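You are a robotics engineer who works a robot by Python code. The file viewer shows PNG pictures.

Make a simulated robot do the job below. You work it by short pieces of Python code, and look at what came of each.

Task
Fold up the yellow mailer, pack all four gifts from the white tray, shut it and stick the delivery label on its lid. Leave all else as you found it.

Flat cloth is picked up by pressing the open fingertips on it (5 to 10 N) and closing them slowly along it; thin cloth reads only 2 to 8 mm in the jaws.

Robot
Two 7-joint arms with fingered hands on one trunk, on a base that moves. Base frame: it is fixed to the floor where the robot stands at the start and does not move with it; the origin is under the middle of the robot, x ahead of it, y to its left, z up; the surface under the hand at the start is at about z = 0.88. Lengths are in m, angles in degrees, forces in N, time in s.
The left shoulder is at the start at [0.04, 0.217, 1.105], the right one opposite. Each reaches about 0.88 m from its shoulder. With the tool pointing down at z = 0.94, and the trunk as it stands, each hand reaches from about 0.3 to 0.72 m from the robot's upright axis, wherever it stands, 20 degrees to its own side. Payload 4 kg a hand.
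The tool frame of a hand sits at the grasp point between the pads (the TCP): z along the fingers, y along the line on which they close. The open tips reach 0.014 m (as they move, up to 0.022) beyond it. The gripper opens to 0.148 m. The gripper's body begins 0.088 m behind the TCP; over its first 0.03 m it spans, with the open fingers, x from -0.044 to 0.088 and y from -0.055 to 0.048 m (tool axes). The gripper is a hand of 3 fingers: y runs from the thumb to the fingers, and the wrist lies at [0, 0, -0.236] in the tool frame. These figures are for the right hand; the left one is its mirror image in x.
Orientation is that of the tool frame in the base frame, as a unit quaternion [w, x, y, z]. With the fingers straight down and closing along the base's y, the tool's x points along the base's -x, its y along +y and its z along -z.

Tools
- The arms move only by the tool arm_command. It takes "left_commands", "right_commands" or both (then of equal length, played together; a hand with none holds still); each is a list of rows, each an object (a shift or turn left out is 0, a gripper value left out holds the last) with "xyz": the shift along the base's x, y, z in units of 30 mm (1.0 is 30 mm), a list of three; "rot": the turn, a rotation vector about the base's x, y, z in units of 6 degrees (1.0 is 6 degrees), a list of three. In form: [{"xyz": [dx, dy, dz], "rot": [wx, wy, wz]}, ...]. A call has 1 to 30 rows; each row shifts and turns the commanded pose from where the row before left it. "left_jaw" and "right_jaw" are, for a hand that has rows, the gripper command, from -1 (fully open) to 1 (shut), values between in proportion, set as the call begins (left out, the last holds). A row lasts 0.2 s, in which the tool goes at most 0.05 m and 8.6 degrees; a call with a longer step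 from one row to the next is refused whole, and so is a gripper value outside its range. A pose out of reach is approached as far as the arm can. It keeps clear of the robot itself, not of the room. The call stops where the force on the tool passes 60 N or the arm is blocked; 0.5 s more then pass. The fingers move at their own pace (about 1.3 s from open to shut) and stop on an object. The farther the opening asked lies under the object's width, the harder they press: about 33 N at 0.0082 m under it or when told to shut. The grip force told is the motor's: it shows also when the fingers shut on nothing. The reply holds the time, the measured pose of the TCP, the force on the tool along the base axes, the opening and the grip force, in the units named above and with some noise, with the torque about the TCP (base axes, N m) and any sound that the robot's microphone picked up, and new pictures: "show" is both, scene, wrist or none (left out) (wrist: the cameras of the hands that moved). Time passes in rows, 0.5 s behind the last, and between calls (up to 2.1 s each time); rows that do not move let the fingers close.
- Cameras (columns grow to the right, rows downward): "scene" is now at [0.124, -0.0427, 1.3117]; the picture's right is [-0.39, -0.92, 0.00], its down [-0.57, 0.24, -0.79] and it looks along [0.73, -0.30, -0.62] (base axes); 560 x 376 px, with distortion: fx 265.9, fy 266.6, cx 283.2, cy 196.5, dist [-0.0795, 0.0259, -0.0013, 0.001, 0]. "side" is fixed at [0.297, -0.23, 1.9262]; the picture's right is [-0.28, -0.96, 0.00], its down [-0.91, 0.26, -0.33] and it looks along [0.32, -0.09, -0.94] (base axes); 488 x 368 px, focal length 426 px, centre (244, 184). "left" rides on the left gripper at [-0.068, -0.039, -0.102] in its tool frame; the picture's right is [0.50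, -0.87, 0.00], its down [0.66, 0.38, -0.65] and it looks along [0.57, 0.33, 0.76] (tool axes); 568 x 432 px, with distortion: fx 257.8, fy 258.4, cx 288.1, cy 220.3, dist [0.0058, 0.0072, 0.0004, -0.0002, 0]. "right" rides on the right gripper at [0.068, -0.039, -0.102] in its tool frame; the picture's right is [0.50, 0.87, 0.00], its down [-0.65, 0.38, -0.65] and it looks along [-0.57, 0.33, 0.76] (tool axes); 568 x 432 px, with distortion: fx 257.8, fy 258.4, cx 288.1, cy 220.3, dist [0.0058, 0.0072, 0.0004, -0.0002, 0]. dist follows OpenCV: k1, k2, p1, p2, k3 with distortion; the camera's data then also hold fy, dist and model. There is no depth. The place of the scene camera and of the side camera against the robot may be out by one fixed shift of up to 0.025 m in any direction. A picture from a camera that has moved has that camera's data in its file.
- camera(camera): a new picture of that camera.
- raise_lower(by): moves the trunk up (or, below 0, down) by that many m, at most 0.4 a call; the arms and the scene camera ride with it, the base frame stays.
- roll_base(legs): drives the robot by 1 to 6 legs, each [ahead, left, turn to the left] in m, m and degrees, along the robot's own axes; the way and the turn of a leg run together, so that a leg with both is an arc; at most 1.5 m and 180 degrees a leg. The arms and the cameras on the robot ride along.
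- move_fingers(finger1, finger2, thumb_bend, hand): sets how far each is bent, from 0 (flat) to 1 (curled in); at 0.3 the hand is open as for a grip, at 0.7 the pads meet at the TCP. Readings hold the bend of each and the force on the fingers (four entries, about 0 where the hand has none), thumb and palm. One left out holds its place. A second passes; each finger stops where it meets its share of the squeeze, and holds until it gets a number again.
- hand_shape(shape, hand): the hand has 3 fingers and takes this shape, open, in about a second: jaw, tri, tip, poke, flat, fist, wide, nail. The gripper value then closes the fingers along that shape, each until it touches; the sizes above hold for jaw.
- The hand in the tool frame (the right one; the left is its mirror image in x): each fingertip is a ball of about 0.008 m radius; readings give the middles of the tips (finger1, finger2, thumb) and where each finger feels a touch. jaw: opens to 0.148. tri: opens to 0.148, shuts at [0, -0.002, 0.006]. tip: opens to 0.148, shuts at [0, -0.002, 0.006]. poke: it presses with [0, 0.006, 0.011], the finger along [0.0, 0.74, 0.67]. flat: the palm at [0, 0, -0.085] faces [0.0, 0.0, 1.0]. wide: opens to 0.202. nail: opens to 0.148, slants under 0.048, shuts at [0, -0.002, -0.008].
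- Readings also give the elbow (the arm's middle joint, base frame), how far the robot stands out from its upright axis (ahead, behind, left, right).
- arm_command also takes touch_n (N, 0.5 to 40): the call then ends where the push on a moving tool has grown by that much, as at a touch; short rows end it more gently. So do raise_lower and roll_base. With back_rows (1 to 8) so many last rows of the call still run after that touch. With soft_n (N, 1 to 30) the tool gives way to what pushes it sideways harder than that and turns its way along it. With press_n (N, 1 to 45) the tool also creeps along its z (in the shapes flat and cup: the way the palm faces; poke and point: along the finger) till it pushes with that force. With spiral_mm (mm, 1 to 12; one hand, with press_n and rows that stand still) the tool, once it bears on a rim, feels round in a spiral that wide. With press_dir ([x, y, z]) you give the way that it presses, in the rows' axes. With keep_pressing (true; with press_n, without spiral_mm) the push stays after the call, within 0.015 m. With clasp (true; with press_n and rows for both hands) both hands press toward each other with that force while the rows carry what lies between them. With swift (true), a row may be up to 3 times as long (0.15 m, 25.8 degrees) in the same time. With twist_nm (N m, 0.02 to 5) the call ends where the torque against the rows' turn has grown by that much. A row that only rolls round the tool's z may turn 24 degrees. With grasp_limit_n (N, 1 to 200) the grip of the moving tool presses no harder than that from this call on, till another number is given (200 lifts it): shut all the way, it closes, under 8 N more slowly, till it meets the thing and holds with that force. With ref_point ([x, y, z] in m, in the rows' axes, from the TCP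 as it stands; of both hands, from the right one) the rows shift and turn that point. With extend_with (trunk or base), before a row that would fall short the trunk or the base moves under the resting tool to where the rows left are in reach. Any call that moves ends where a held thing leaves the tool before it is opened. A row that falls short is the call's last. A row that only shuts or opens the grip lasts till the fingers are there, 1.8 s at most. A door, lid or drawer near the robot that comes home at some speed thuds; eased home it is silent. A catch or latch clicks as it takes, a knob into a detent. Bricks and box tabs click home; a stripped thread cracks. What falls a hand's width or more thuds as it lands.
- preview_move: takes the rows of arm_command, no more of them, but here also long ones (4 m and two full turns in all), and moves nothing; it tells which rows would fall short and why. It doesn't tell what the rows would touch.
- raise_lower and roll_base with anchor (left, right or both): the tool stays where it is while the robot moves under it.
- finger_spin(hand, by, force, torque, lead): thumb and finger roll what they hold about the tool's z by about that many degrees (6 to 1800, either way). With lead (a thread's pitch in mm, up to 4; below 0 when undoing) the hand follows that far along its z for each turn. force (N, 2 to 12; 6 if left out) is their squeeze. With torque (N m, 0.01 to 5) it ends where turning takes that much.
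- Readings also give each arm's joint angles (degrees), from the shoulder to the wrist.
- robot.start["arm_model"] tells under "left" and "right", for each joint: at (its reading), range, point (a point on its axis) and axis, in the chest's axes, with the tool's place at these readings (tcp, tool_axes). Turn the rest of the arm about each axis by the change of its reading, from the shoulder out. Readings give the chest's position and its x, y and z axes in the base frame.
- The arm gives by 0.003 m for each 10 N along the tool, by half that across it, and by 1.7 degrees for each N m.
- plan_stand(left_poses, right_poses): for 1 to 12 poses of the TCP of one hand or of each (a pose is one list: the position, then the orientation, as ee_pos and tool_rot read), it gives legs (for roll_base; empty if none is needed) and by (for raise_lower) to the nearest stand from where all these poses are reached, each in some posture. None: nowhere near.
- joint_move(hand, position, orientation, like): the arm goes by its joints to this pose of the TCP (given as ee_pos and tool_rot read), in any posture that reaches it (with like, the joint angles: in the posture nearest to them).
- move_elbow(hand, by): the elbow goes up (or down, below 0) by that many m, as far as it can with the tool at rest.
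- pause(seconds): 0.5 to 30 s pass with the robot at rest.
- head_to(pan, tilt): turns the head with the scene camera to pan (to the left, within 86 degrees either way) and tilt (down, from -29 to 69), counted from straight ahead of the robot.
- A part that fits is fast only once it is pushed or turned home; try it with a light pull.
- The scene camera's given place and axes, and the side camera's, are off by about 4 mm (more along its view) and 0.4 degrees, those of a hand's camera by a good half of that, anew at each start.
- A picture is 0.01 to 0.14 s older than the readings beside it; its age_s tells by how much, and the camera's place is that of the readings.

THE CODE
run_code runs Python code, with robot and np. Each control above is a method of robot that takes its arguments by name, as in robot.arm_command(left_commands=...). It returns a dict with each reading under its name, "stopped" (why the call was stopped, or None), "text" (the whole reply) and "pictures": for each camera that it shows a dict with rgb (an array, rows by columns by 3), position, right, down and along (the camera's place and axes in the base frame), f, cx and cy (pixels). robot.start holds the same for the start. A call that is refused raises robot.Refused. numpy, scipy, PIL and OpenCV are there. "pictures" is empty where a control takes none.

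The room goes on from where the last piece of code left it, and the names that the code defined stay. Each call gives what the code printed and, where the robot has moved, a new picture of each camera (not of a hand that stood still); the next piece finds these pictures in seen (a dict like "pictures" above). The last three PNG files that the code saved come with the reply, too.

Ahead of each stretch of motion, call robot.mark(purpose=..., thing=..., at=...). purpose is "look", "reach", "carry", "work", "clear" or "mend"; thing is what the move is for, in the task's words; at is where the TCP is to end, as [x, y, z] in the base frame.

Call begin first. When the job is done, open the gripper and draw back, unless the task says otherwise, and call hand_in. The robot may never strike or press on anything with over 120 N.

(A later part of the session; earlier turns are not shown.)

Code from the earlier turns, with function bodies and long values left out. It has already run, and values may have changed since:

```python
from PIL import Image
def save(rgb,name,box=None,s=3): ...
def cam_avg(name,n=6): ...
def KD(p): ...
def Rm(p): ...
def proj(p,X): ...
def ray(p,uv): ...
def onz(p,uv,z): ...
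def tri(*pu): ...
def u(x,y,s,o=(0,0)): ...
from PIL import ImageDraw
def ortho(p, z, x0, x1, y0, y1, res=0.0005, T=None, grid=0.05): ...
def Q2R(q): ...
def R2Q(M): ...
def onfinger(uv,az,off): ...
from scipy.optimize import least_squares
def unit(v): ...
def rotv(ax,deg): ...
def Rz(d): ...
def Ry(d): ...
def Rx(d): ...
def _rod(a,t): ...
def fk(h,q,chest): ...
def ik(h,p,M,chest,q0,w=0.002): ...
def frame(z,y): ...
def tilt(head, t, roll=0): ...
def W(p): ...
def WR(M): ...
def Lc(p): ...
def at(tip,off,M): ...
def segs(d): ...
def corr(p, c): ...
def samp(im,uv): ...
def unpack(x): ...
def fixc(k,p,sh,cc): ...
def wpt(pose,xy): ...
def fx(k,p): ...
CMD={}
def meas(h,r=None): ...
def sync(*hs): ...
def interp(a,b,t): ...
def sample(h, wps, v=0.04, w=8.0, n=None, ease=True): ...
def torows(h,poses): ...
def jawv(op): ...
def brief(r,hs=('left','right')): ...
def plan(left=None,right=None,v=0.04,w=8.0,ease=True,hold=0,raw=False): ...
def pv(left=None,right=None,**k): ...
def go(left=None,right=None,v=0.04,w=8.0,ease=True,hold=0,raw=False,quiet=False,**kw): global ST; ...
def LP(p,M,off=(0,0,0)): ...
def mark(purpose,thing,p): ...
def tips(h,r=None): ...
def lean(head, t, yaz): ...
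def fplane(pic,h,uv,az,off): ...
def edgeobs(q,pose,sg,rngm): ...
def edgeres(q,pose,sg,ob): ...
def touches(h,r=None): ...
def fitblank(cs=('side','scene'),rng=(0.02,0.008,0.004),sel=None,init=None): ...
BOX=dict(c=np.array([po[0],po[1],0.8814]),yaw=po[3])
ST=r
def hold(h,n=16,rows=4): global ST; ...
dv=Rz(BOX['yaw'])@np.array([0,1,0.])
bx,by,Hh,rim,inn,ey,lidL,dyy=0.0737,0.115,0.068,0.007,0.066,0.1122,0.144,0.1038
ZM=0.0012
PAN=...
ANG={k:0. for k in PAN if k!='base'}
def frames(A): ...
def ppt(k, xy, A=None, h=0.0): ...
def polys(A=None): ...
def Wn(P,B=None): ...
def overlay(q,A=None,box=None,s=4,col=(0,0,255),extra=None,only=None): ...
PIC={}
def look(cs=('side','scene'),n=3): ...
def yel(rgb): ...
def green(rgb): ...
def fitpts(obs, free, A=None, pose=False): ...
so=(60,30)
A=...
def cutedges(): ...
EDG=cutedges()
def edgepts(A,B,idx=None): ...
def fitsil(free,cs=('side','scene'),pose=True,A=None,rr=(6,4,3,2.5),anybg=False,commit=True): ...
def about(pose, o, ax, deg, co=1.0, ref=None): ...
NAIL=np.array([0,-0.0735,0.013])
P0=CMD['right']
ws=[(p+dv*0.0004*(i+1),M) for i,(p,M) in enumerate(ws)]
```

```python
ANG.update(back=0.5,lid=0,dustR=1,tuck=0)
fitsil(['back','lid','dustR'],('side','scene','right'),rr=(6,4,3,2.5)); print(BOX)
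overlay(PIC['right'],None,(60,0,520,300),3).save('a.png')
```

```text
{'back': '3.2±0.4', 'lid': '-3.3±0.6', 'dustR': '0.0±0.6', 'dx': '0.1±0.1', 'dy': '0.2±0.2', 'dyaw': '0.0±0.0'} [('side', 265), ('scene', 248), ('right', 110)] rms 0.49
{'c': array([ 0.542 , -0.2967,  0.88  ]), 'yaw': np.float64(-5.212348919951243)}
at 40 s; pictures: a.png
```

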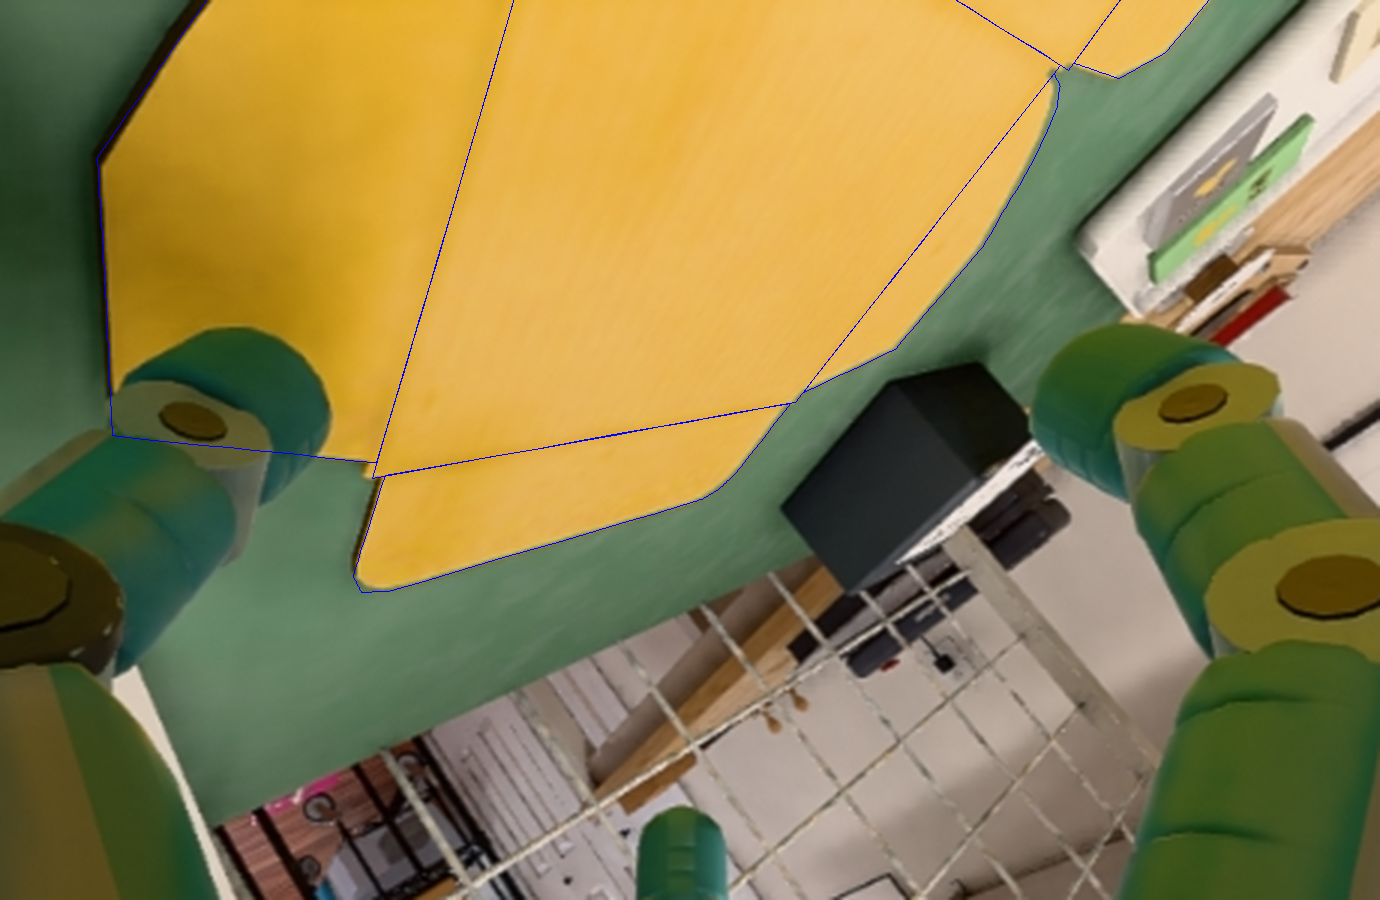

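```python
_ep=edgepts
def edgepts(A,B,idx=None):
    P,T,N=_ep(A,B,idx); return P+[0,0,0.0017],T,N
ANG.update(back=0,lid=0,dustR=0,tuck=0)
fitsil(['back'],('side','scene'),rr=(3,2.5)); ANG['back']=0
E2=tilt(86,48)
pre=[LP([0.215,-0.170,0.02],E2,NAIL),LP([0.216,-0.171,0.005],E2,NAIL)]
mark('mend','yellow mailer lid flap',pre[-1][0])
r=go(right=pre,v=0.015,quiet=True)
ws=[LP([0.216,y,z],E2,NAIL) for y,z in [(-0.171,0.001),(-0.169,-0.001),(-0.165,-0.001),(-0.161,-0.001),(-0.159,-0.001),(-0.1585,0.0)]]
P0=LP([0.216,-0.1585,0.001],E2,NAIL)
ws+=[about(P0,[0,-dyy,ZM],[-1,0,0],a,0.55,NAIL) for a in (2,5,9,14,20,26,32,38,44,50,55)]
mark('work','yellow mailer lid flap (fold up)',ws[-1][0])
r=go(right=ws,raw=True,hold=3)
print(touches('right'),Lc(tips('right'))[2])
```

```text
{'back': '0.5±0.1', 'dx': '-0.5±0.1', 'dy': '0.0±0.2', 'dyaw': '0.0±0.0'} [('side', 263), ('scene', 246)] rms 0.42
t 46.1 stopped: None
  left L [-0.0131  0.0284  0.0163] err [ 1.1  0.6 -1.2] 0.2deg F [0.0, 0.8, 16.6] ff [0.0, 0.0, 0.0, 0.0, 0.1, 0.0] op 0.0001 q [82, 26, -77, 123, -144, 110, 79]
  right L [ 0.22   -0.0704  0.0798] err [ 1.1 -1.2 -0.9] 0.3deg F [-0.5, -0.2, -0.6] ff [0.0, 0.1, 0.1, 0.0, 0.1, 0.0] op 0.1206 q [95, 7, -80, 32, -117, 109, 83]
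  > left_mean force: [-0.9, 1.23, 16.83]
  > left_still pressing with: 18
  > right_mean force: [0.21, 0.19, 0.1]
  > right joints allow a turn about the tool's z of: [90.0, -250.0]
[] [ 0.2173 -0.1333  0.0532]
at 46 s; pictures: scene, right, side
```

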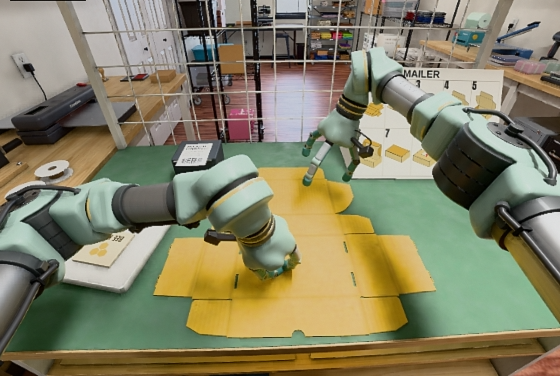

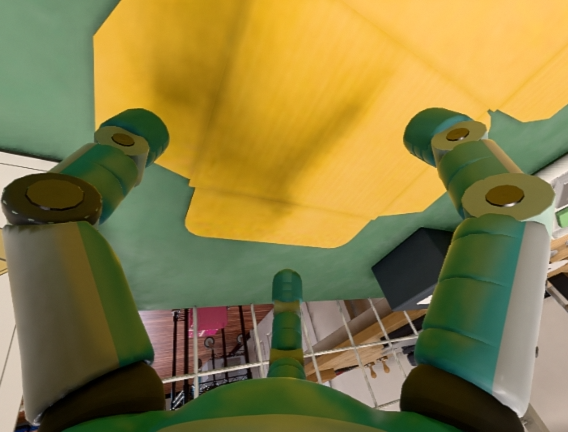

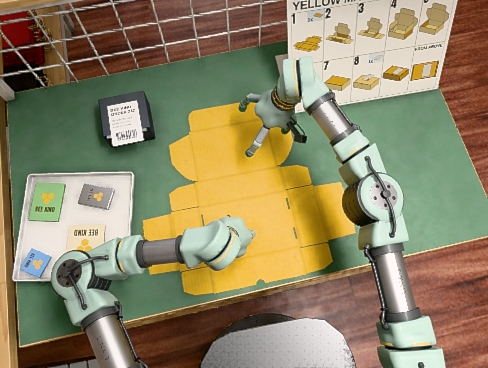

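```python
look(('side','scene','right')); ANG.update(dustR=10)
fitsil(['dustR'],('side','scene','right'),rr=(8,6,4,3,2.5)); print(BOX)
overlay(PIC['right'],None,(60,0,520,300),3).save('a.png');overlay(PIC['scene'],None,(240,140,400,250),9).save('b.png')
```

```text
{'dustR': '0.7±1.0', 'dx': '1.0±0.1', 'dy': '0.9±0.2', 'dyaw': '0.4±0.0'} [('side', 231), ('scene', 242), ('right', 102)] rms 0.49
{'c': array([ 0.5424, -0.2959,  0.88  ]), 'yaw': np.float64(-4.760580903906372)}
at 46 s; pictures: a.png, b.png
```

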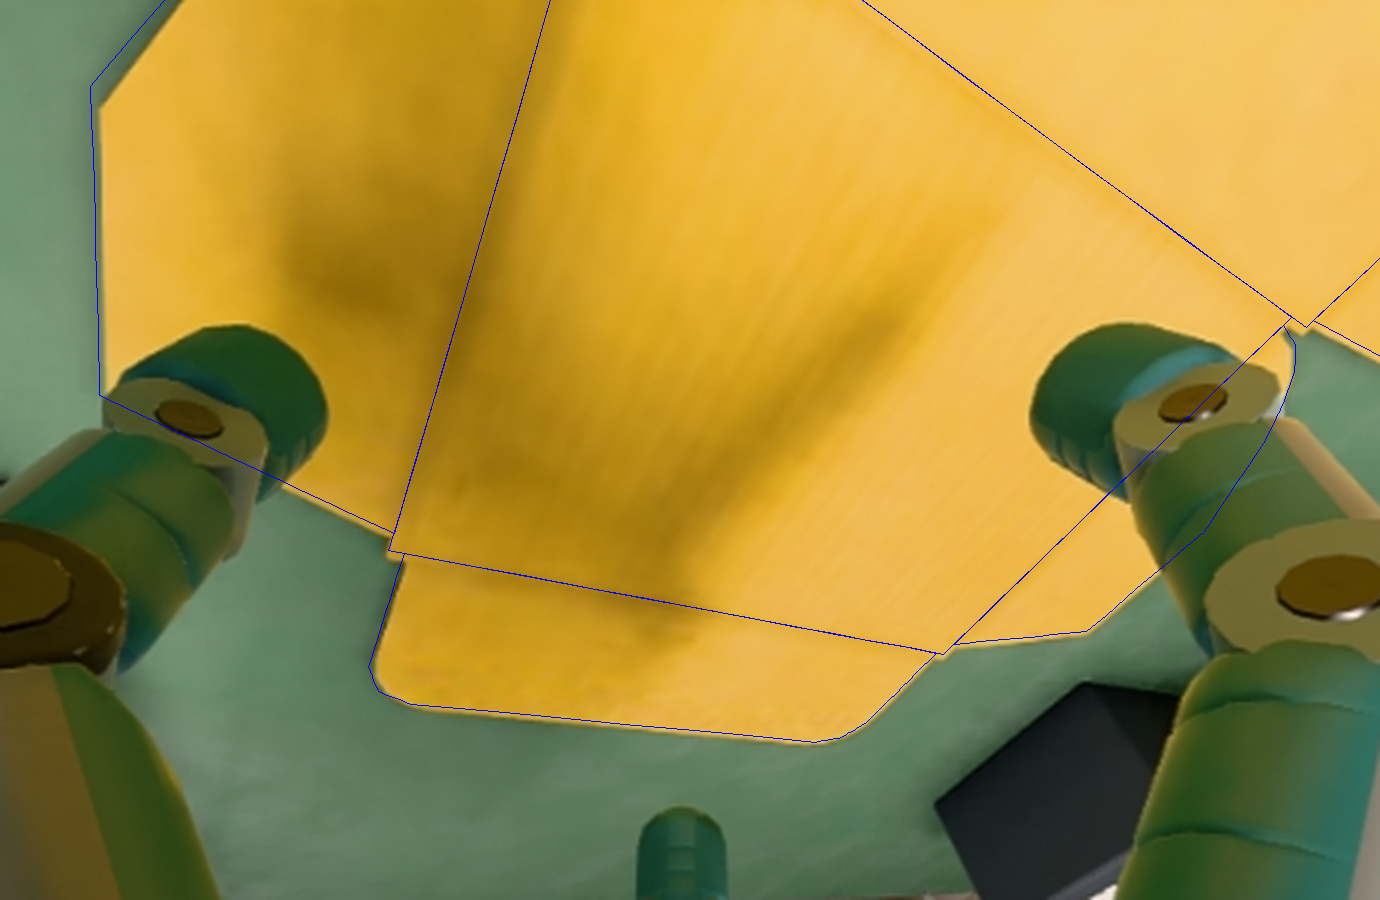

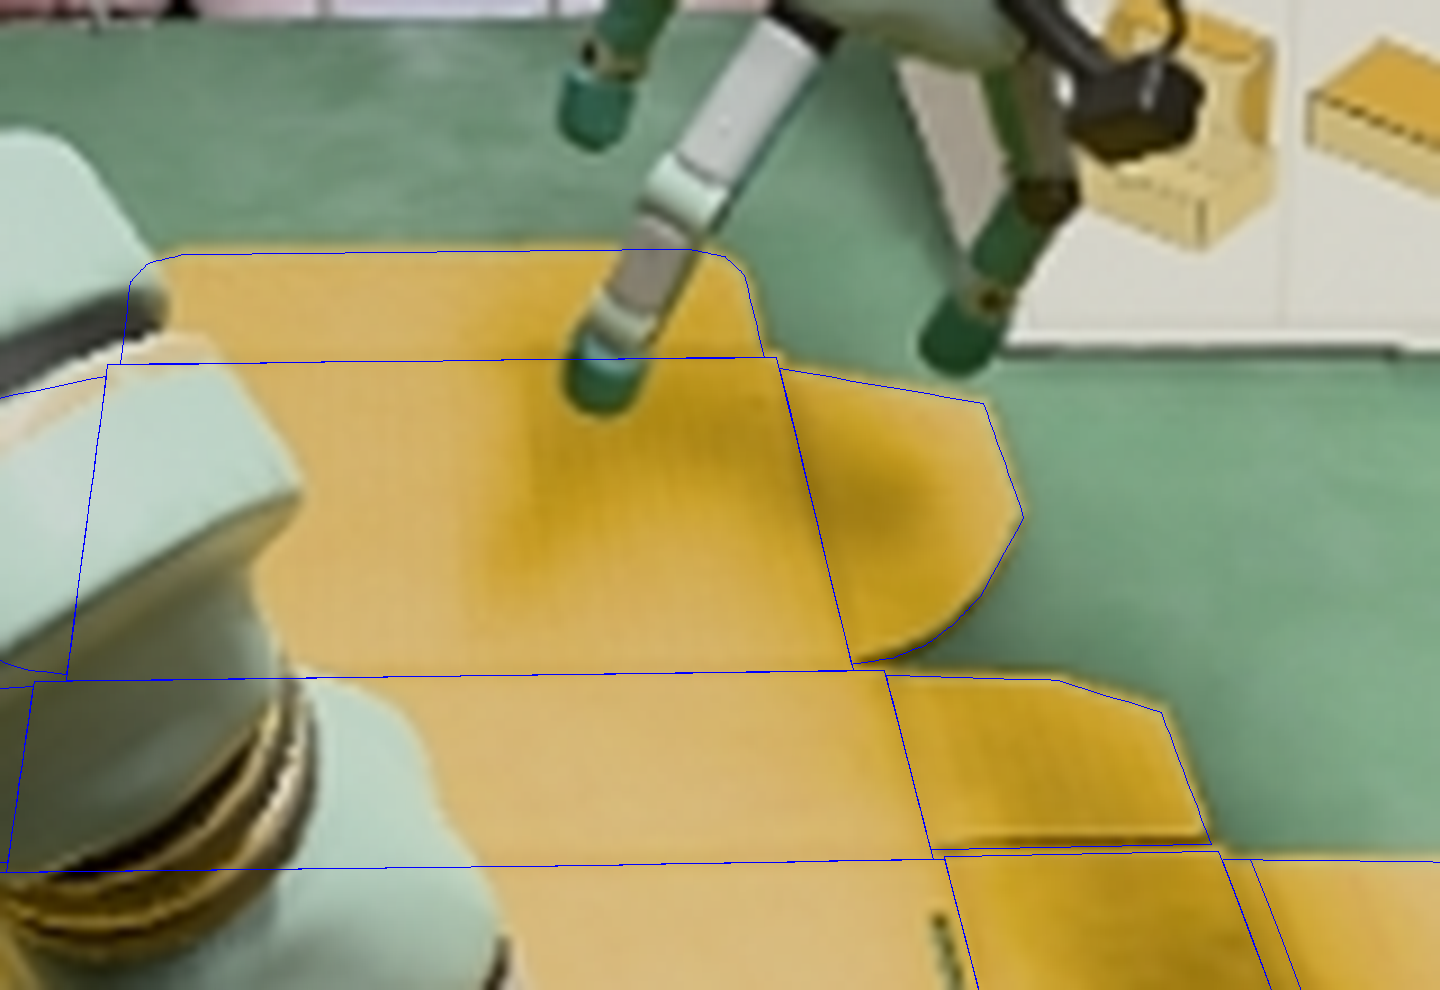

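```python
ANG['dustR']=0
NC=np.array([0.0053,-0.0735,0.013]); E3=tilt(65,44)
pre=[LP([0.218,-0.168,0.03],tilt(72,36),NC),LP([0.218,-0.171,0.006],E3,NC)]
mark('mend','yellow mailer lid flap',pre[-1][0])
r=go(right=pre,v=0.02,w=7,quiet=True)
hold('left',34,4)
ws=[LP([0.218,y,z],E3,NC) for y,z in [(-0.171,0.002),(-0.169,-0.0007),(-0.165,-0.001),(-0.161,-0.001),(-0.158,-0.001),(-0.156,-0.0007),(-0.156,0.0)]]
P0=LP([0.218,-0.156,0.001],E3,NC)
ws+=[about(P0,[0,-dyy,ZM],[-1,0,0],a,0.8,NC) for a in (1.5,4,7,10,13)]
mark('work','yellow mailer lid flap (fold up)',ws[-1][0])
r=go(right=ws,raw=True,hold=4)
print(touches('right'),Lc(tips('right'))[2])
look(('side','scene','right')); ANG.update(dustR=12)
fitsil(['dustR'],('side','scene','right'),rr=(8,6,4,3,2.5))
overlay(PIC['right'],None,(60,0,520,300),3).save('a.png')
```

```text
t 49.5 stopped: None
  left L [-0.0163  0.0258  0.0167] err [0. 0. 0.] 0.0deg F [-2.6, 1.7, 33.4] ff [0.0, 64.1, 0.1, 0.1, 0.0, 0.1] op 0.0001 q [81, 26, -77, 123, -144, 109, 79]
  right L [ 0.2427 -0.1339  0.066 ] err [ 1.3 -0.5 -0.4] 0.3deg F [-0.7, 0.5, -0.7] ff [0.0, 0.0, 0.0, 0.0, 0.0, 0.0] op 0.121 q [79, 27, -58, 54, -109, 87, 110]
  > left_mean force: [-2.24, 2.64, 28.44]
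  > left_still pressing with: 34
  > left_touch: [-, [0.0011, 0.0009, 0.0078], -]
  > right_mean force: [-0.2, 0.04, 0.28]
  > left joints allow a turn about the tool's z of: [300.0, -110.0]
t 53.0 stopped: None
  left L [-0.0159  0.0259  0.0167] err [0.4 0.1 0. ] 0.2deg F [-4.0, 2.6, 33.3] ff [0.0, 63.8, 0.1, 0.0, 0.0, 0.0] op 0.0001 q [81, 26, -77, 123, -144, 109, 79]
  right L [ 0.2415 -0.1118  0.0633] err [-0.3 -4.9 -2.1] 0.8deg F [0.8, -6.2, 0.0] ff [0.1, 0.0, 0.0, 0.0, 5.9, 0.0] op 0.1207 q [84, 23, -66, 56, -116, 89, 115]
  > left_mean force: [-3.69, 3.75, 33.68]
  > left_still pressing with: 34
  > left_touch: [-, [0.0012, 0.0014, 0.0089], -]
  > right_mean force: [0.54, -5.5, -0.61]
  > right_touch: [-, -, [0.0052, -0.0743, 0.013]]
  > right joints allow a turn about the tool's z of: [60.0, -290.0]
[(2, [0.2184, -0.161, 0.0107], [0.0053, -0.0049, 0.0072])] [ 0.2226 -0.1628  0.0198]
{'dustR': '11.2±0.6', 'dx': '0.5±0.1', 'dy': '-0.4±0.2', 'dyaw': '0.2±0.0'} [('side', 277), ('scene', 241), ('right', 78)] rms 0.54
at 53 s; pictures: scene, right, side, a.png
```

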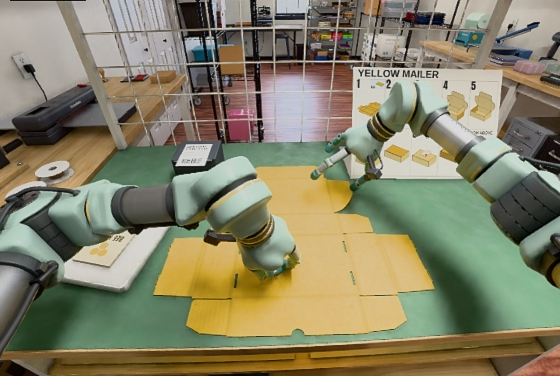

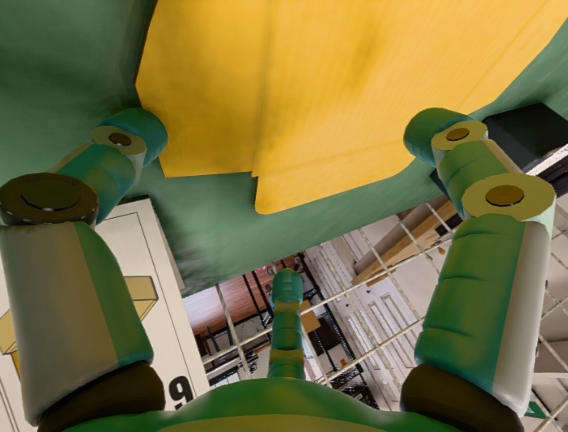

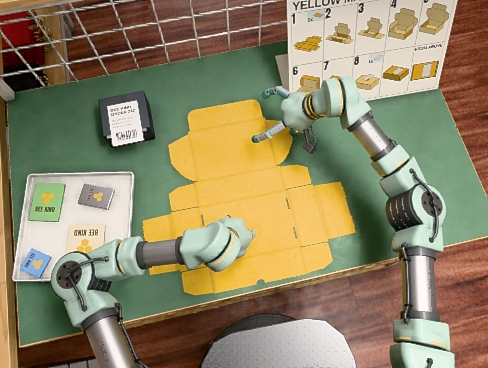

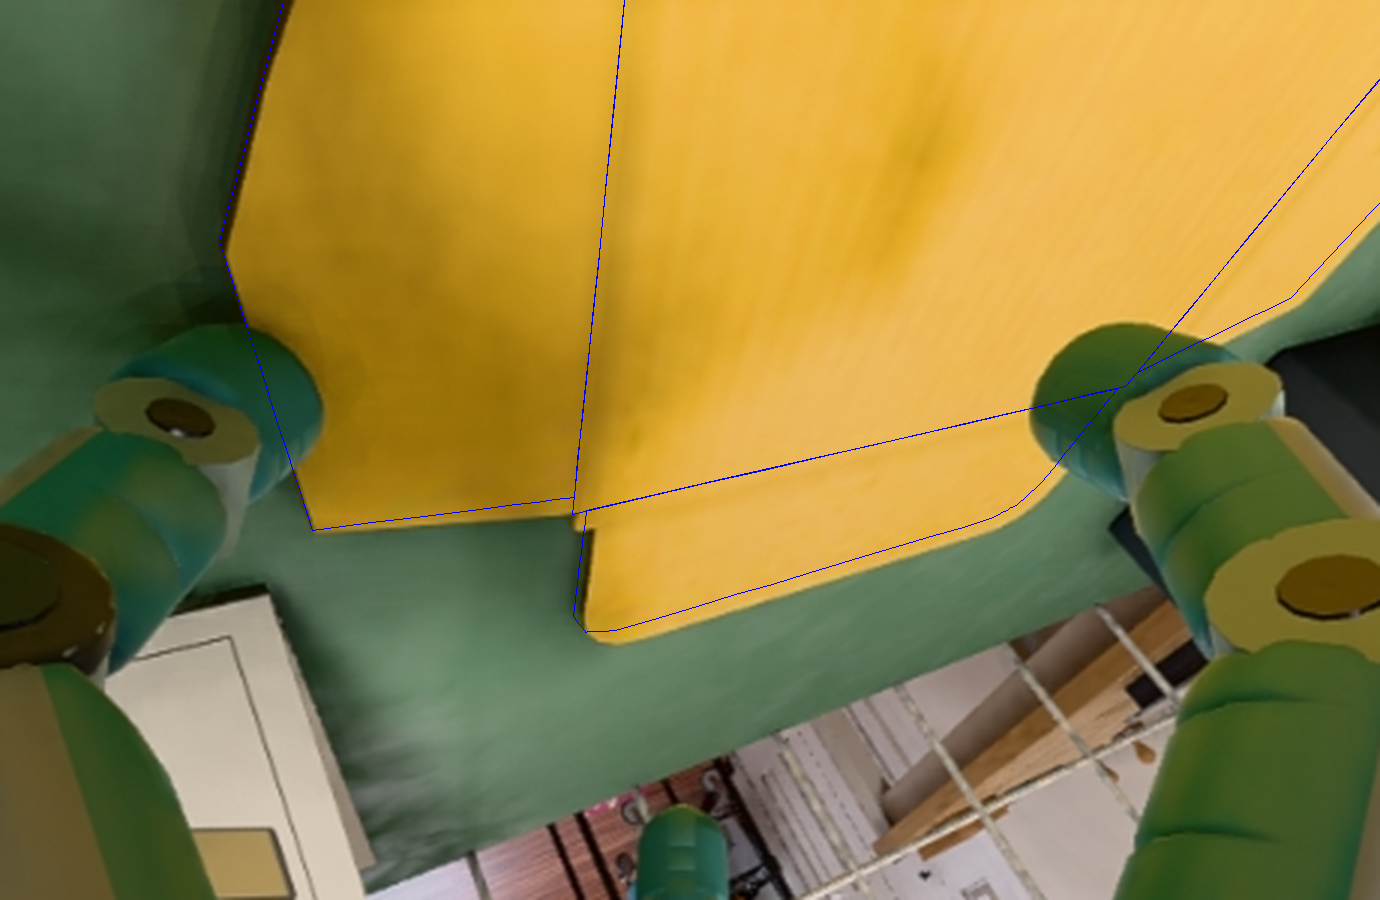

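```python
def arcpose(a,rad,co=0.8): return about(LP([0.218,-dyy-rad,0.001],E3,NC),[0,-dyy,ZM],[-1,0,0],a,co,NC)
ws=[arcpose(a,rd) for a,rd in [(15,0.0515),(18.5,0.051),(22,0.0505),(26,0.0505)]]
mark('work','yellow mailer lid flap (fold up)',ws[-1][0])
r=go(right=ws,raw=True,hold=4)
print(touches('right'),Lc(tips('right'))[2])
look(('side','scene','right')); ANG.update(dustR=22)
fitsil(['dustR','back'],('side','scene','right'),rr=(8,6,4,3,2.5))
overlay(PIC['right'],None,(60,0,520,300),3).save('a.png')
```

```text
t 54.7 stopped: None
  left L [-0.0137  0.027   0.016 ] err [ 3.1  0.5 -0.7] 0.3deg F [-2.5, 5.7, 32.8] ff [0.1, 0.1, 0.1, 0.0, 0.0, 0.0] op 0.0001 q [81, 26, -77, 123, -145, 109, 79]
  right L [ 0.2437 -0.0987  0.0652] err [ 1.9 -6.1 -1.1] 0.7deg F [0.7, -8.2, 1.1] ff [0.0, 0.1, 0.0, 0.0, 7.6, 0.1] op 0.1207 q [88, 19, -73, 54, -122, 92, 117]
  > left_mean force: [-1.91, 5.51, 33.71]
  > left_still pressing with: 34
  > right_mean force: [1.57, -7.94, 0.12]
  > right_touch: [-, -, [0.0051, -0.0739, 0.0131]]
  > right joints allow a turn about the tool's z of: [60.0, -290.0]
[(2, [0.2208, -0.1561, 0.0224], [0.005, -0.0059, 0.007])] [ 0.2251 -0.1553  0.0319]
{'dustR': '20.2±0.7', 'back': '0.3±0.1', 'dx': '0.8±0.1', 'dy': '0.7±0.2', 'dyaw': '0.7±0.0'} [('side', 272), ('scene', 242), ('right', 81)] rms 0.45
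at 55 s; pictures: scene, right, side, a.png
```

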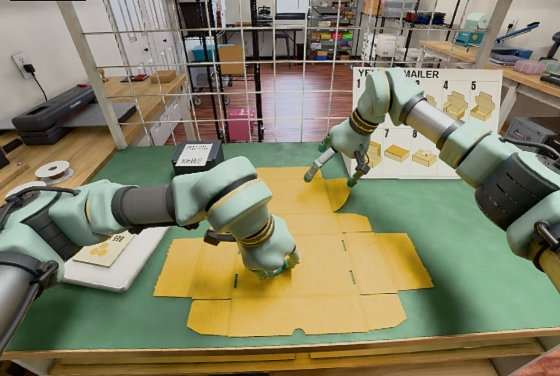

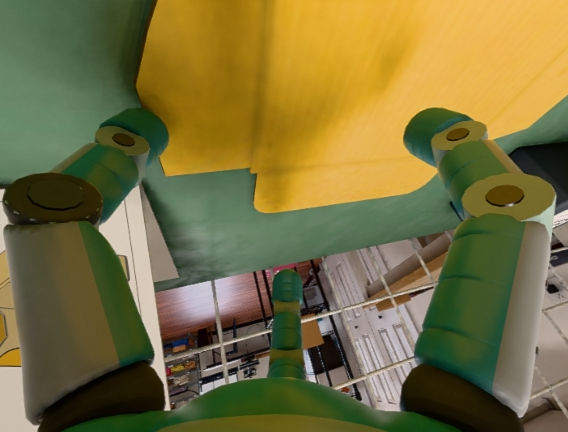

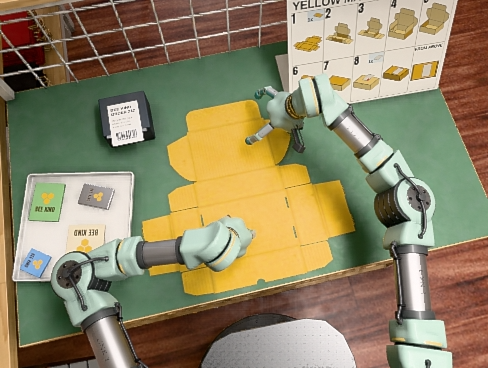

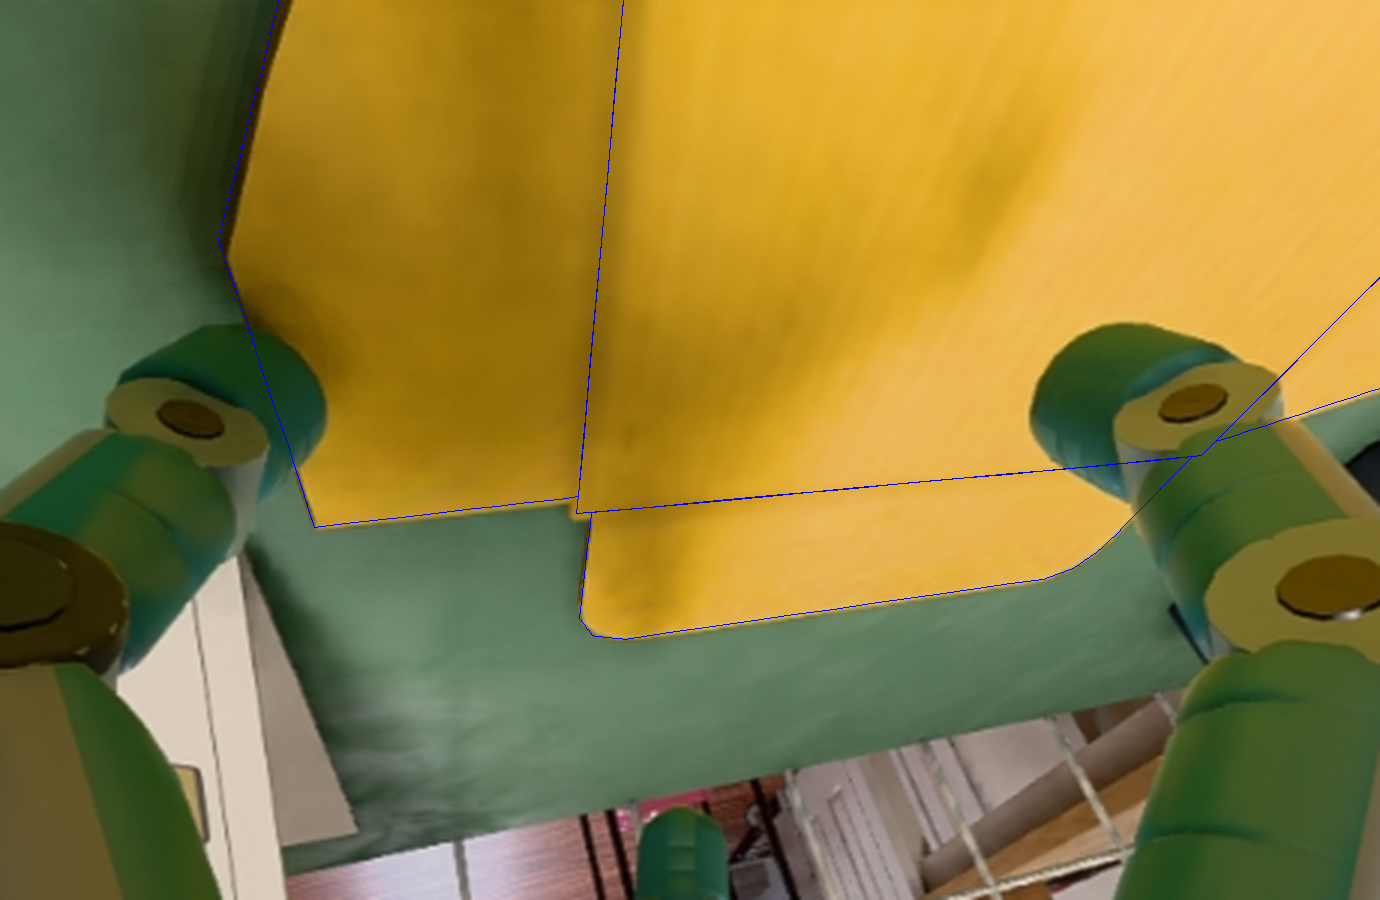

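```python
ANG['back']=0
p,M=CMD['right']; c=Lc(p+M@NC); print(c,np.hypot(c[1]+dyy,c[2]-ZM),np.degrees(np.arctan2(c[2]-ZM,-c[1]-dyy)))
XC=c[0]
def arcpose(a,rad,co=0.8): return about(LP([XC,-dyy-rad,0.001],E3,NC),[0,-dyy,ZM],[-1,0,0],a,co,NC)
ws=[arcpose(a,rd) for a,rd in [(26.5,0.0523),(30,0.0513),(34.5,0.051),(40,0.0512),(46,0.0516)]]
mark('work','yellow mailer lid flap (fold up)',ws[-1][0])
pv(right=ws,raw=True)
hold('left',44,2)
r=go(right=ws,raw=True,hold=4)
print(touches('right'),Lc(tips('right'))[2])
look(('side','scene','right')); ANG.update(dustR=38)
fitsil(['dustR'],('side','scene','right'),rr=(8,6,4,3,2.5))
overlay(PIC['right'],None,(60,0,520,300),3).save('a.png')
```

```text
[ 0.2153 -0.1527  0.0232] 0.05364636386762761 24.161486807125566
preview 5 rows: every row is in reach
right fingertips at the last pose, as now bent (base frame): [[0.74, -0.33, 0.928], [0.845, -0.377, 0.958], [0.755, -0.447, 0.926]]
t 55.6 stopped: None
  left L [-0.0145  0.0263  0.0158] err [0. 0. 0.] 0.0deg F [-3.3, 6.0, 42.9] ff [0.0, 66.0, 0.0, 0.0, 0.0, 0.0] op 0.0001 q [81, 26, -77, 123, -145, 109, 79]
  right L [ 0.2405 -0.1007  0.0649] err [ 0.9 -4.3 -1.4] 0.8deg F [2.3, -7.9, 1.4] ff [0.0, 0.0, 0.0, 0.0, 8.1, 0.0] op 0.1198 q [88, 18, -73, 54, -122, 92, 117]
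  > left_mean force: [-2.99, 6.14, 39.62]
  > left_still pressing with: 44
  > left_touch: [-, [0.0009, 0.0011, 0.0083], -]
  > right_mean force: [2.11, -8.4, 1.15]
  > right_touch: [-, -, [0.0055, -0.0719, 0.0131]]
  > left joints allow a turn about the tool's z of: [300.0, -110.0]
t 58.2 stopped: None
  left L [-0.0145  0.0264  0.0158] err [0.  0.1 0. ] 0.1deg F [-3.6, 3.9, 43.6] ff [0.1, 66.1, 0.1, 0.0, 0.0, 0.1] op 0.0001 q [81, 26, -77, 123, -145, 109, 79]
  right L [ 0.2404 -0.0732  0.0631] err [ 1.8  0.3 -1. ] 0.3deg F [-0.5, 0.0, 0.7] ff [0.1, 0.0, 0.1, 0.0, 0.0, 0.1] op 0.12 q [94, 9, -83, 49, -129, 98, 117]
  > left_mean force: [-3.48, 3.58, 42.95]
  > left_still pressing with: 44
  > left_touch: [-, [0.0008, 0.0007, 0.0077], -]
  > right_mean force: [0.06, -0.08, -0.16]
  > right joints allow a turn about the tool's z of: [60.0, -290.0]
[] [ 0.2212 -0.1372  0.046 ]
{'dustR': '5.6±0.8', 'dx': '0.2±0.1', 'dy': '0.1±0.2', 'dyaw': '-0.0±0.0'} [('side', 244), ('scene', 241), ('right', 65)] rms 0.40
at 58 s; pictures: scene, right, side, a.png
```

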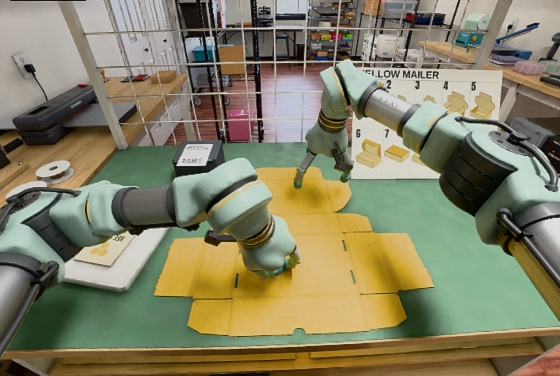

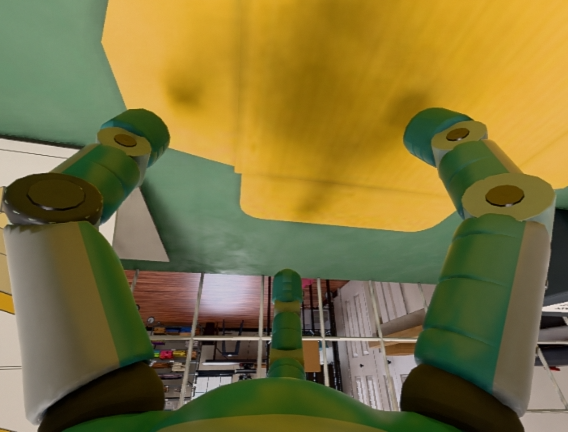

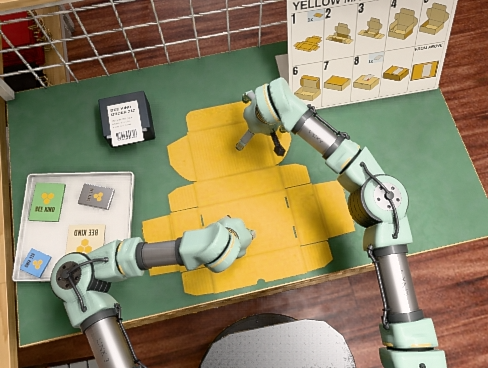

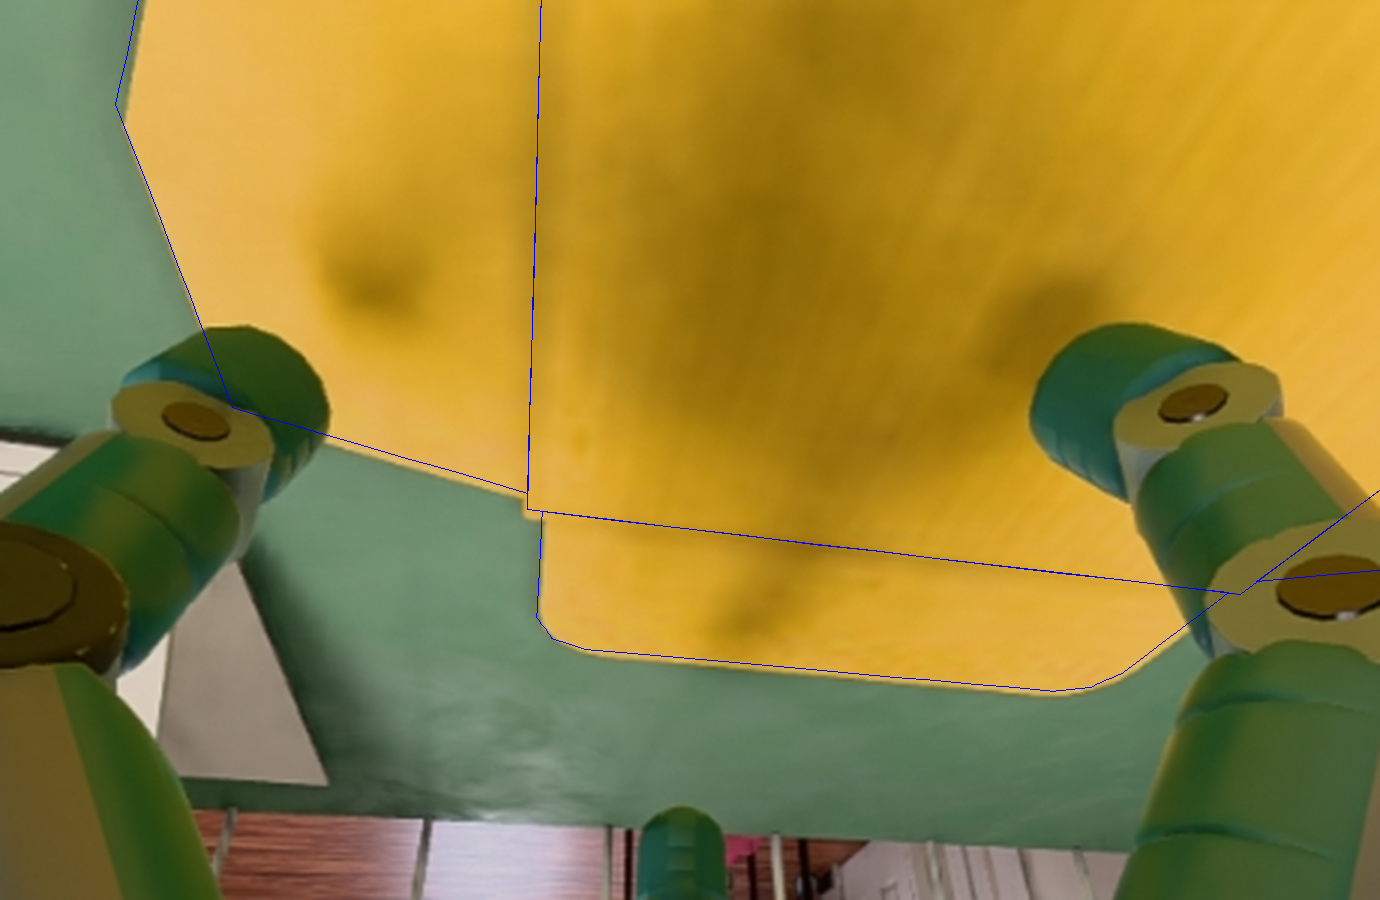

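```python
def fingerpts(rt,nail=False):
    t=(0.082-rt)/0.076
    return np.array([(0.035,-0.085),(0.066-0.026*t,-0.047+0.008*t),(0.076-0.0555*t,-0.017+0.006*t),(rt,0.006)])
def handsph(h,op=0.12,F=None):
    S=[];sx=1 if h=='right' else -1
    ops=op if isinstance(op,(list,tuple)) else [op]*3
    for i,(nm,az) in enumerate((('f1',30),('f2',150),('th',-90))):
        P=fingerpts(ops[i]/2+0.008) if F is None or F[i] is None else np.array(F[i]); e=np.array([sx*np.cos(np.radians(az)),np.sin(np.radians(az))])
        for j,(a,b) in enumerate(zip(P,P[1:])):
            for t in np.linspace(0,1,6)[:-1]: q=a+t*(b-a); S.append((nm+'pmd'[j],[*(e*q[0]),q[1]],0.009 if j<2 else 0.008))
        S.append((nm+'T',[*(e*P[-1][0]),P[-1][1]],0.0075)); S.append(('palm',[*(e*0.03),-0.102],0.019))
    S+=[('palm',[0,0,-0.12],0.037),('neck',[0,0,-0.16],0.036),('wrist',[0,0,-0.2],0.048),('wrist',[0,0,-0.245],0.062),('cam',[sx*0.074,-0.043,-0.108],0.018),('cam',[sx*0.05,-0.029,-0.115],0.012)]
    return [s[0] for s in S],np.array([s[1] for s in S]),np.array([s[2] for s in S])
def polydist(X,P):
    n=np.cross(P[1]-P[0],P[2]-P[0]); n=np.cross(P[1]-P[0],P[-1]-P[0]) if np.linalg.norm(n)<1e-9 else n; n=unit(n); hgt=(X-P[0])@n; c=P.mean(0); ins=np.ones(len(X),bool); de=np.full(len(X),9.)
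    for a,b in zip(P,np.roll(P,-1,0)):
        t=b-a; m=np.cross(n,t); m*=np.sign(m@(c-a)); ins&=((X-a)@m>=0); s=((X-a)@t/(t@t)).clip(0,1); de=np.minimum(de,np.linalg.norm(X-a-s[:,None]*t,axis=1))
    return np.where(ins,np.abs(hgt),de)
def clear(h,pose,A=None,op=0.12,lim=0.008,other=None,F=None,skip=()):
    nm,C,rad=handsph(h,op,F); X=Lc(C@pose[1].T+pose[0]); o={}
    for k,P in polys(A).items():
        dd=polydist(X,P)-rad-0.001
        for n_,d_ in zip(nm,dd):
            if d_<lim and k not in skip: o[n_+'-'+k]=min(o.get(n_+'-'+k,9),d_)
    for n_,d_ in zip(nm,X[:,2]-rad):
        if d_<lim: o[n_+'-table']=min(o.get(n_+'-table',9),d_)
    if other is not None:
        n2,C2,r2=handsph('left' if h=='right' else 'right',other[1]); X2=Lc(C2@other[0][1].T+other[0][0]); D=np.linalg.norm(X[:,None]-X2[None],axis=2)-rad[:,None]-r2[None]; i,j=np.unravel_index(D.argmin(),D.shape)
        if D[i,j]<0.04: o[nm[i]+'-other '+n2[j]]=D[i,j]
    return {k:int(round(v*1000)) for k,v in o.items()}
TO=np.array([0,-0.068,0.006])
def chest(r=None): r=r or ST; return np.array(r['chest position']),np.array(r['chest axes']).T
for th in (0,20,40,60,80,95,104):
    A=dict(ANG,back=th,lid=8 if th>0 else 0,dustR=15)
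    ball=ppt('dustR',(0.21,-dyy-0.025),A,-0.0085); g=0.72*th
    M=Ry(-g)@tilt(88,80); P=LP(ball,M,TO)
    q,e,a=ik('right',*P,chest(),ST['right_joint angles'])
    print(th,ball.round(3),clear('right',P,A,0.12,other=(CMD['left'],0)),'| L',clear('left',CMD['left'],A,0,0.02,skip=('base',)),q.round(),round(e,3),round(a,1))
save(PIC['scene']['rgb'].clip(0,255),'a.png',(290,160,380,250),12)
```

```text
0 [ 0.21  -0.13  -0.001] {'thm-dustR': -3, 'thd-dustR': -1, 'thT-dustR': 0, 'thm-table': -2, 'thd-table': -7, 'thT-table': -8} | L {'f1m-table': 13, 'f1d-table': 1, 'f1T-table': 0, 'f2d-table': 7, 'f2T-table': 4, 'thd-table': 7, 'thT-table': 4} [ 77.  16. -55.  11. -80. 113.  45.] 0.009 3.1
20 [ 0.199 -0.13   0.055] {'thm-dustR': -3, 'thd-dustR': -1, 'thT-dustR': 0} | L {'f1m-table': 13, 'f1d-table': 1, 'f1T-table': 0, 'f2d-table': 7, 'f2T-table': 4, 'thd-table': 7, 'thT-table': 4} [ 69.  25. -39.  41. -87. 103.  54.] 0.0 0.0
40 [ 0.173 -0.13   0.095] {'thm-dustR': -2, 'thd-dustR': -1, 'thT-dustR': 0} | L {'f1m-table': 13, 'f1d-table': 1, 'f1T-table': 0, 'f2d-table': 7, 'f2T-table': 4, 'thd-table': 7, 'thT-table': 4} [ 60.  31. -30.  66. -86.  93.  60.] 0.0 0.0
60 [ 0.135 -0.13   0.123] {'thm-dustR': -2, 'thd-dustR': -1, 'thT-dustR': 0} | L {'f1m-table': 13, 'f1d-table': 1, 'f1T-table': 0, 'f2d-table': 7, 'f2T-table': 4, 'thd-table': 7, 'thT-table': 4} [ 51.  35. -21.  86. -87.  87.  59.] 0.0 0.0
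80 [ 0.09  -0.13   0.136] {'thm-dustR': -2, 'thd-dustR': 0, 'thT-dustR': 0} | L {'f1m-table': 13, 'f1d-table': 1, 'f1T-table': 0, 'f2d-table': 7, 'f2T-table': 4, 'thd-table': 7, 'thT-table': 4} [ 41.  35. -10. 101. -90.  86.  54.] 0.0 0.0
95 [ 0.054 -0.13   0.136] {'thm-dustR': -2, 'thd-dustR': 0, 'thT-dustR': 0} | L {'f1m-table': 13, 'f1d-table': 1, 'f1T-table': 0, 'f2d-table': 7, 'f2T-table': 4, 'thd-table': 7, 'thT-table': 4} [ 32.  35.  -5. 111. -90.  83.  47.] 0.0 0.0
104 [ 0.033 -0.13   0.131] {'thm-dustR': -1, 'thd-dustR': 0, 'thT-dustR': 0} | L {'wrist-tuck': 2, 'f1m-table': 13, 'f1d-table': 1, 'f1T-table': 0, 'f2d-table': 7, 'f2T-table': 4, 'thd-table': 7, 'thT-table': 4} [ 27.  38.  -5. 115. -85.  77.  40.] 0.0 0.0
at 58 s; pictures: a.png
```

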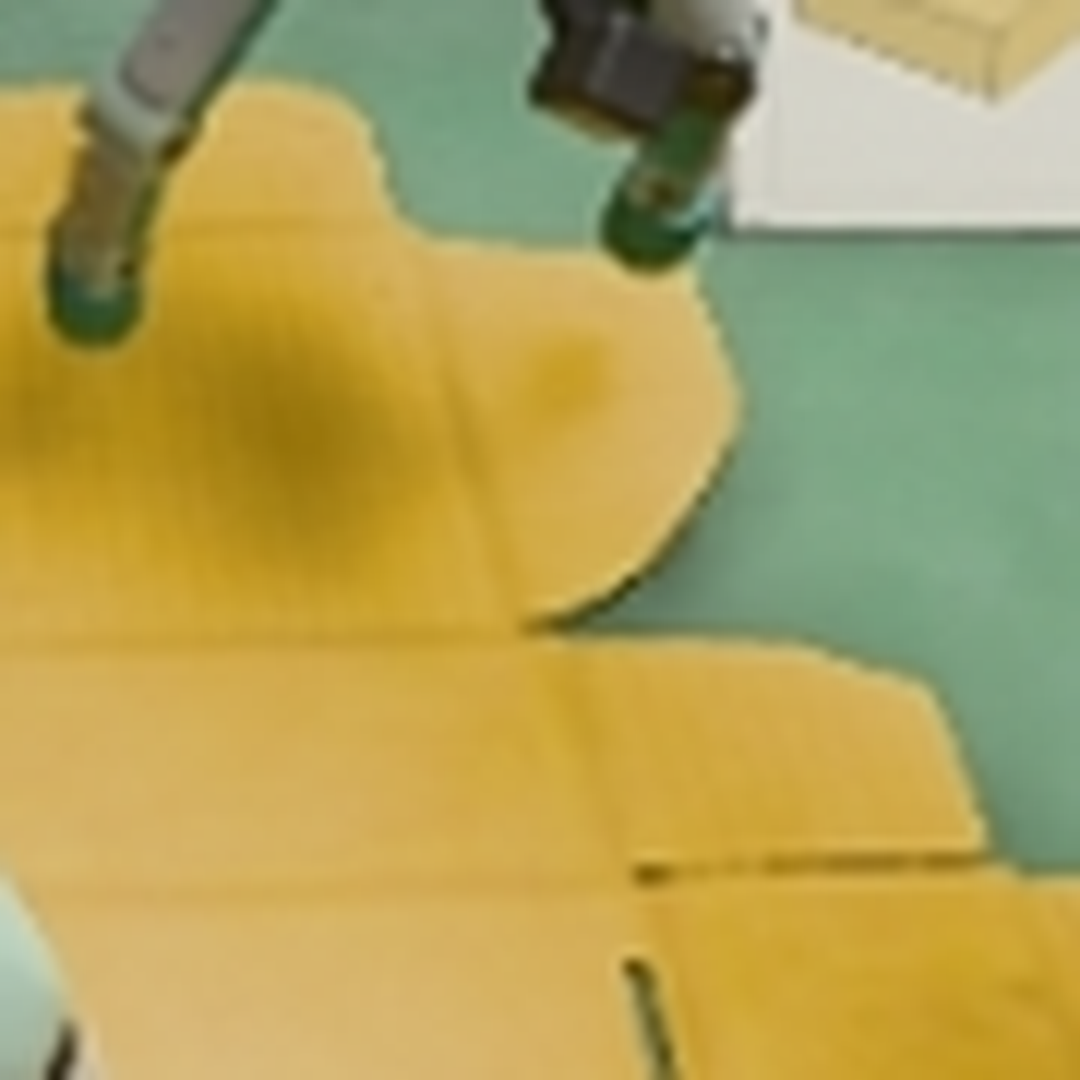

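```python
M0=tilt(76,20); CP=TO+M0.T@(0.0075*np.array([0,np.cos(0.2),-np.sin(0.2)]))
def sc(ph,rad,t,hd=76): return LP([0.218,-dyy-rad*np.cos(np.radians(ph)),0.0022+rad*np.sin(np.radians(ph))],tilt(hd,t),CP)
pre=[LP([0.218,-0.168,0.036],tilt(72,17),TO),LP([0.218,-0.179,0.02],M0,TO),LP([0.218,-0.177,0.0102],M0,TO)]
ws=[sc(6.1,0.062,20),sc(6.2,0.058,20),sc(6.4,0.0555,20)]+[sc(ph,0.0552,t,hd) for ph,t,hd in [(8,24,76),(10.5,30,76),(13,37,75),(15,44,74),(16.5,51,73),(18,58,72),(19,65,71),(20,72,70),(20.5,77,70)]]
for P in ws: print(Lc(P[0]+P[1]@TO).round(4),clear('right',P,dict(ANG,dustR=0),lim=0.003,skip=('dustR',)))
pv(right=sample('right',pre,0.015)+ws,raw=True)
mark('mend','yellow mailer lid flap',pre[-1][0])
r=go(right=pre,v=0.015,quiet=True)
mark('work','yellow mailer lid flap (scoop under it)',ws[-1][0])
r=go(right=ws,raw=True,hold=3)
print(touches('right'),Lc(tips('right'))[2],ST['right_elbow'])
look(('side','scene','right')); ANG.update(dustR=16)
fitsil(['dustR','back'],('side','scene','right'),rr=(8,6,4,3,2.5))
overlay(PIC['right'],None,(0,0,520,300),3).save('a.png')
```

```text
[ 0.218  -0.1728  0.0103] {'thT-table': 3}
[ 0.218  -0.1688  0.01  ] {'thT-table': 2}
[ 0.218  -0.1663  0.0099] {'thT-table': 2}
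[ 0.218  -0.1659  0.0109] {}
[ 0.218  -0.1656  0.0125] {}
[ 0.2178 -0.1651  0.014 ] {}
[ 0.2177 -0.1645  0.0149] {}
[ 0.2177 -0.1638  0.0155] {}
[ 0.2177 -0.1631  0.016 ] {}
[ 0.2177 -0.1623  0.0162] {}
[ 0.2178 -0.1615  0.0164] {}
[ 0.2179 -0.1609  0.0164] {}
preview 18 rows: right hand would fall short: row 4 (row 4: the arm is stretched; short by 0.01 m and 3.0 degrees; another posture of the arm reaches the last pose; with extend_with the robot looks for a place from which the rows are in reach)
right fingertips at the last pose, as now bent (base frame): [[0.707, -0.426, 0.995], [0.816, -0.474, 0.995], [0.753, -0.471, 0.896]]
t 63.5 stopped: None
  left L [-0.0147  0.0262  0.0157] err [ 0.   0.  -0.1] 0.2deg F [-3.1, 3.6, 45.1] ff [0.0, 67.5, 0.1, 0.1, 0.1, 0.1] op 0.0001 q [81, 26, -77, 123, -145, 109, 79]
  right L [ 0.2255 -0.141   0.1042] err [ 5.1 10.7 20.2] 5.3deg F [-0.1, -0.6, 0.6] ff [0.0, 0.1, 0.0, 0.0, 0.0, 0.0] op 0.12 q [66, 31, -42, 59, -86, 76, 99]
  > left_mean force: [-3.3, 5.17, 45.71]
  > left_still pressing with: 44
  > left_touch: [-, [0.0011, 0.0013, 0.0081], -]
  > right_mean force: [0.02, 0.21, 0.09]
  > right joints allow a turn about the tool's z of: [70.0, -270.0]
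[] [ 0.2173 -0.1529  0.0368] [0.3855, -0.6679, 0.9919]
{'dustR': '6.3±0.7', 'back': '0.1±0.1', 'dx': '-0.2±0.1', 'dy': '-0.5±0.2', 'dyaw': '-0.0±0.0'} [('side', 282), ('scene', 241), ('right', 63)] rms 0.46
at 63 s; pictures: scene, right, side, a.png
```

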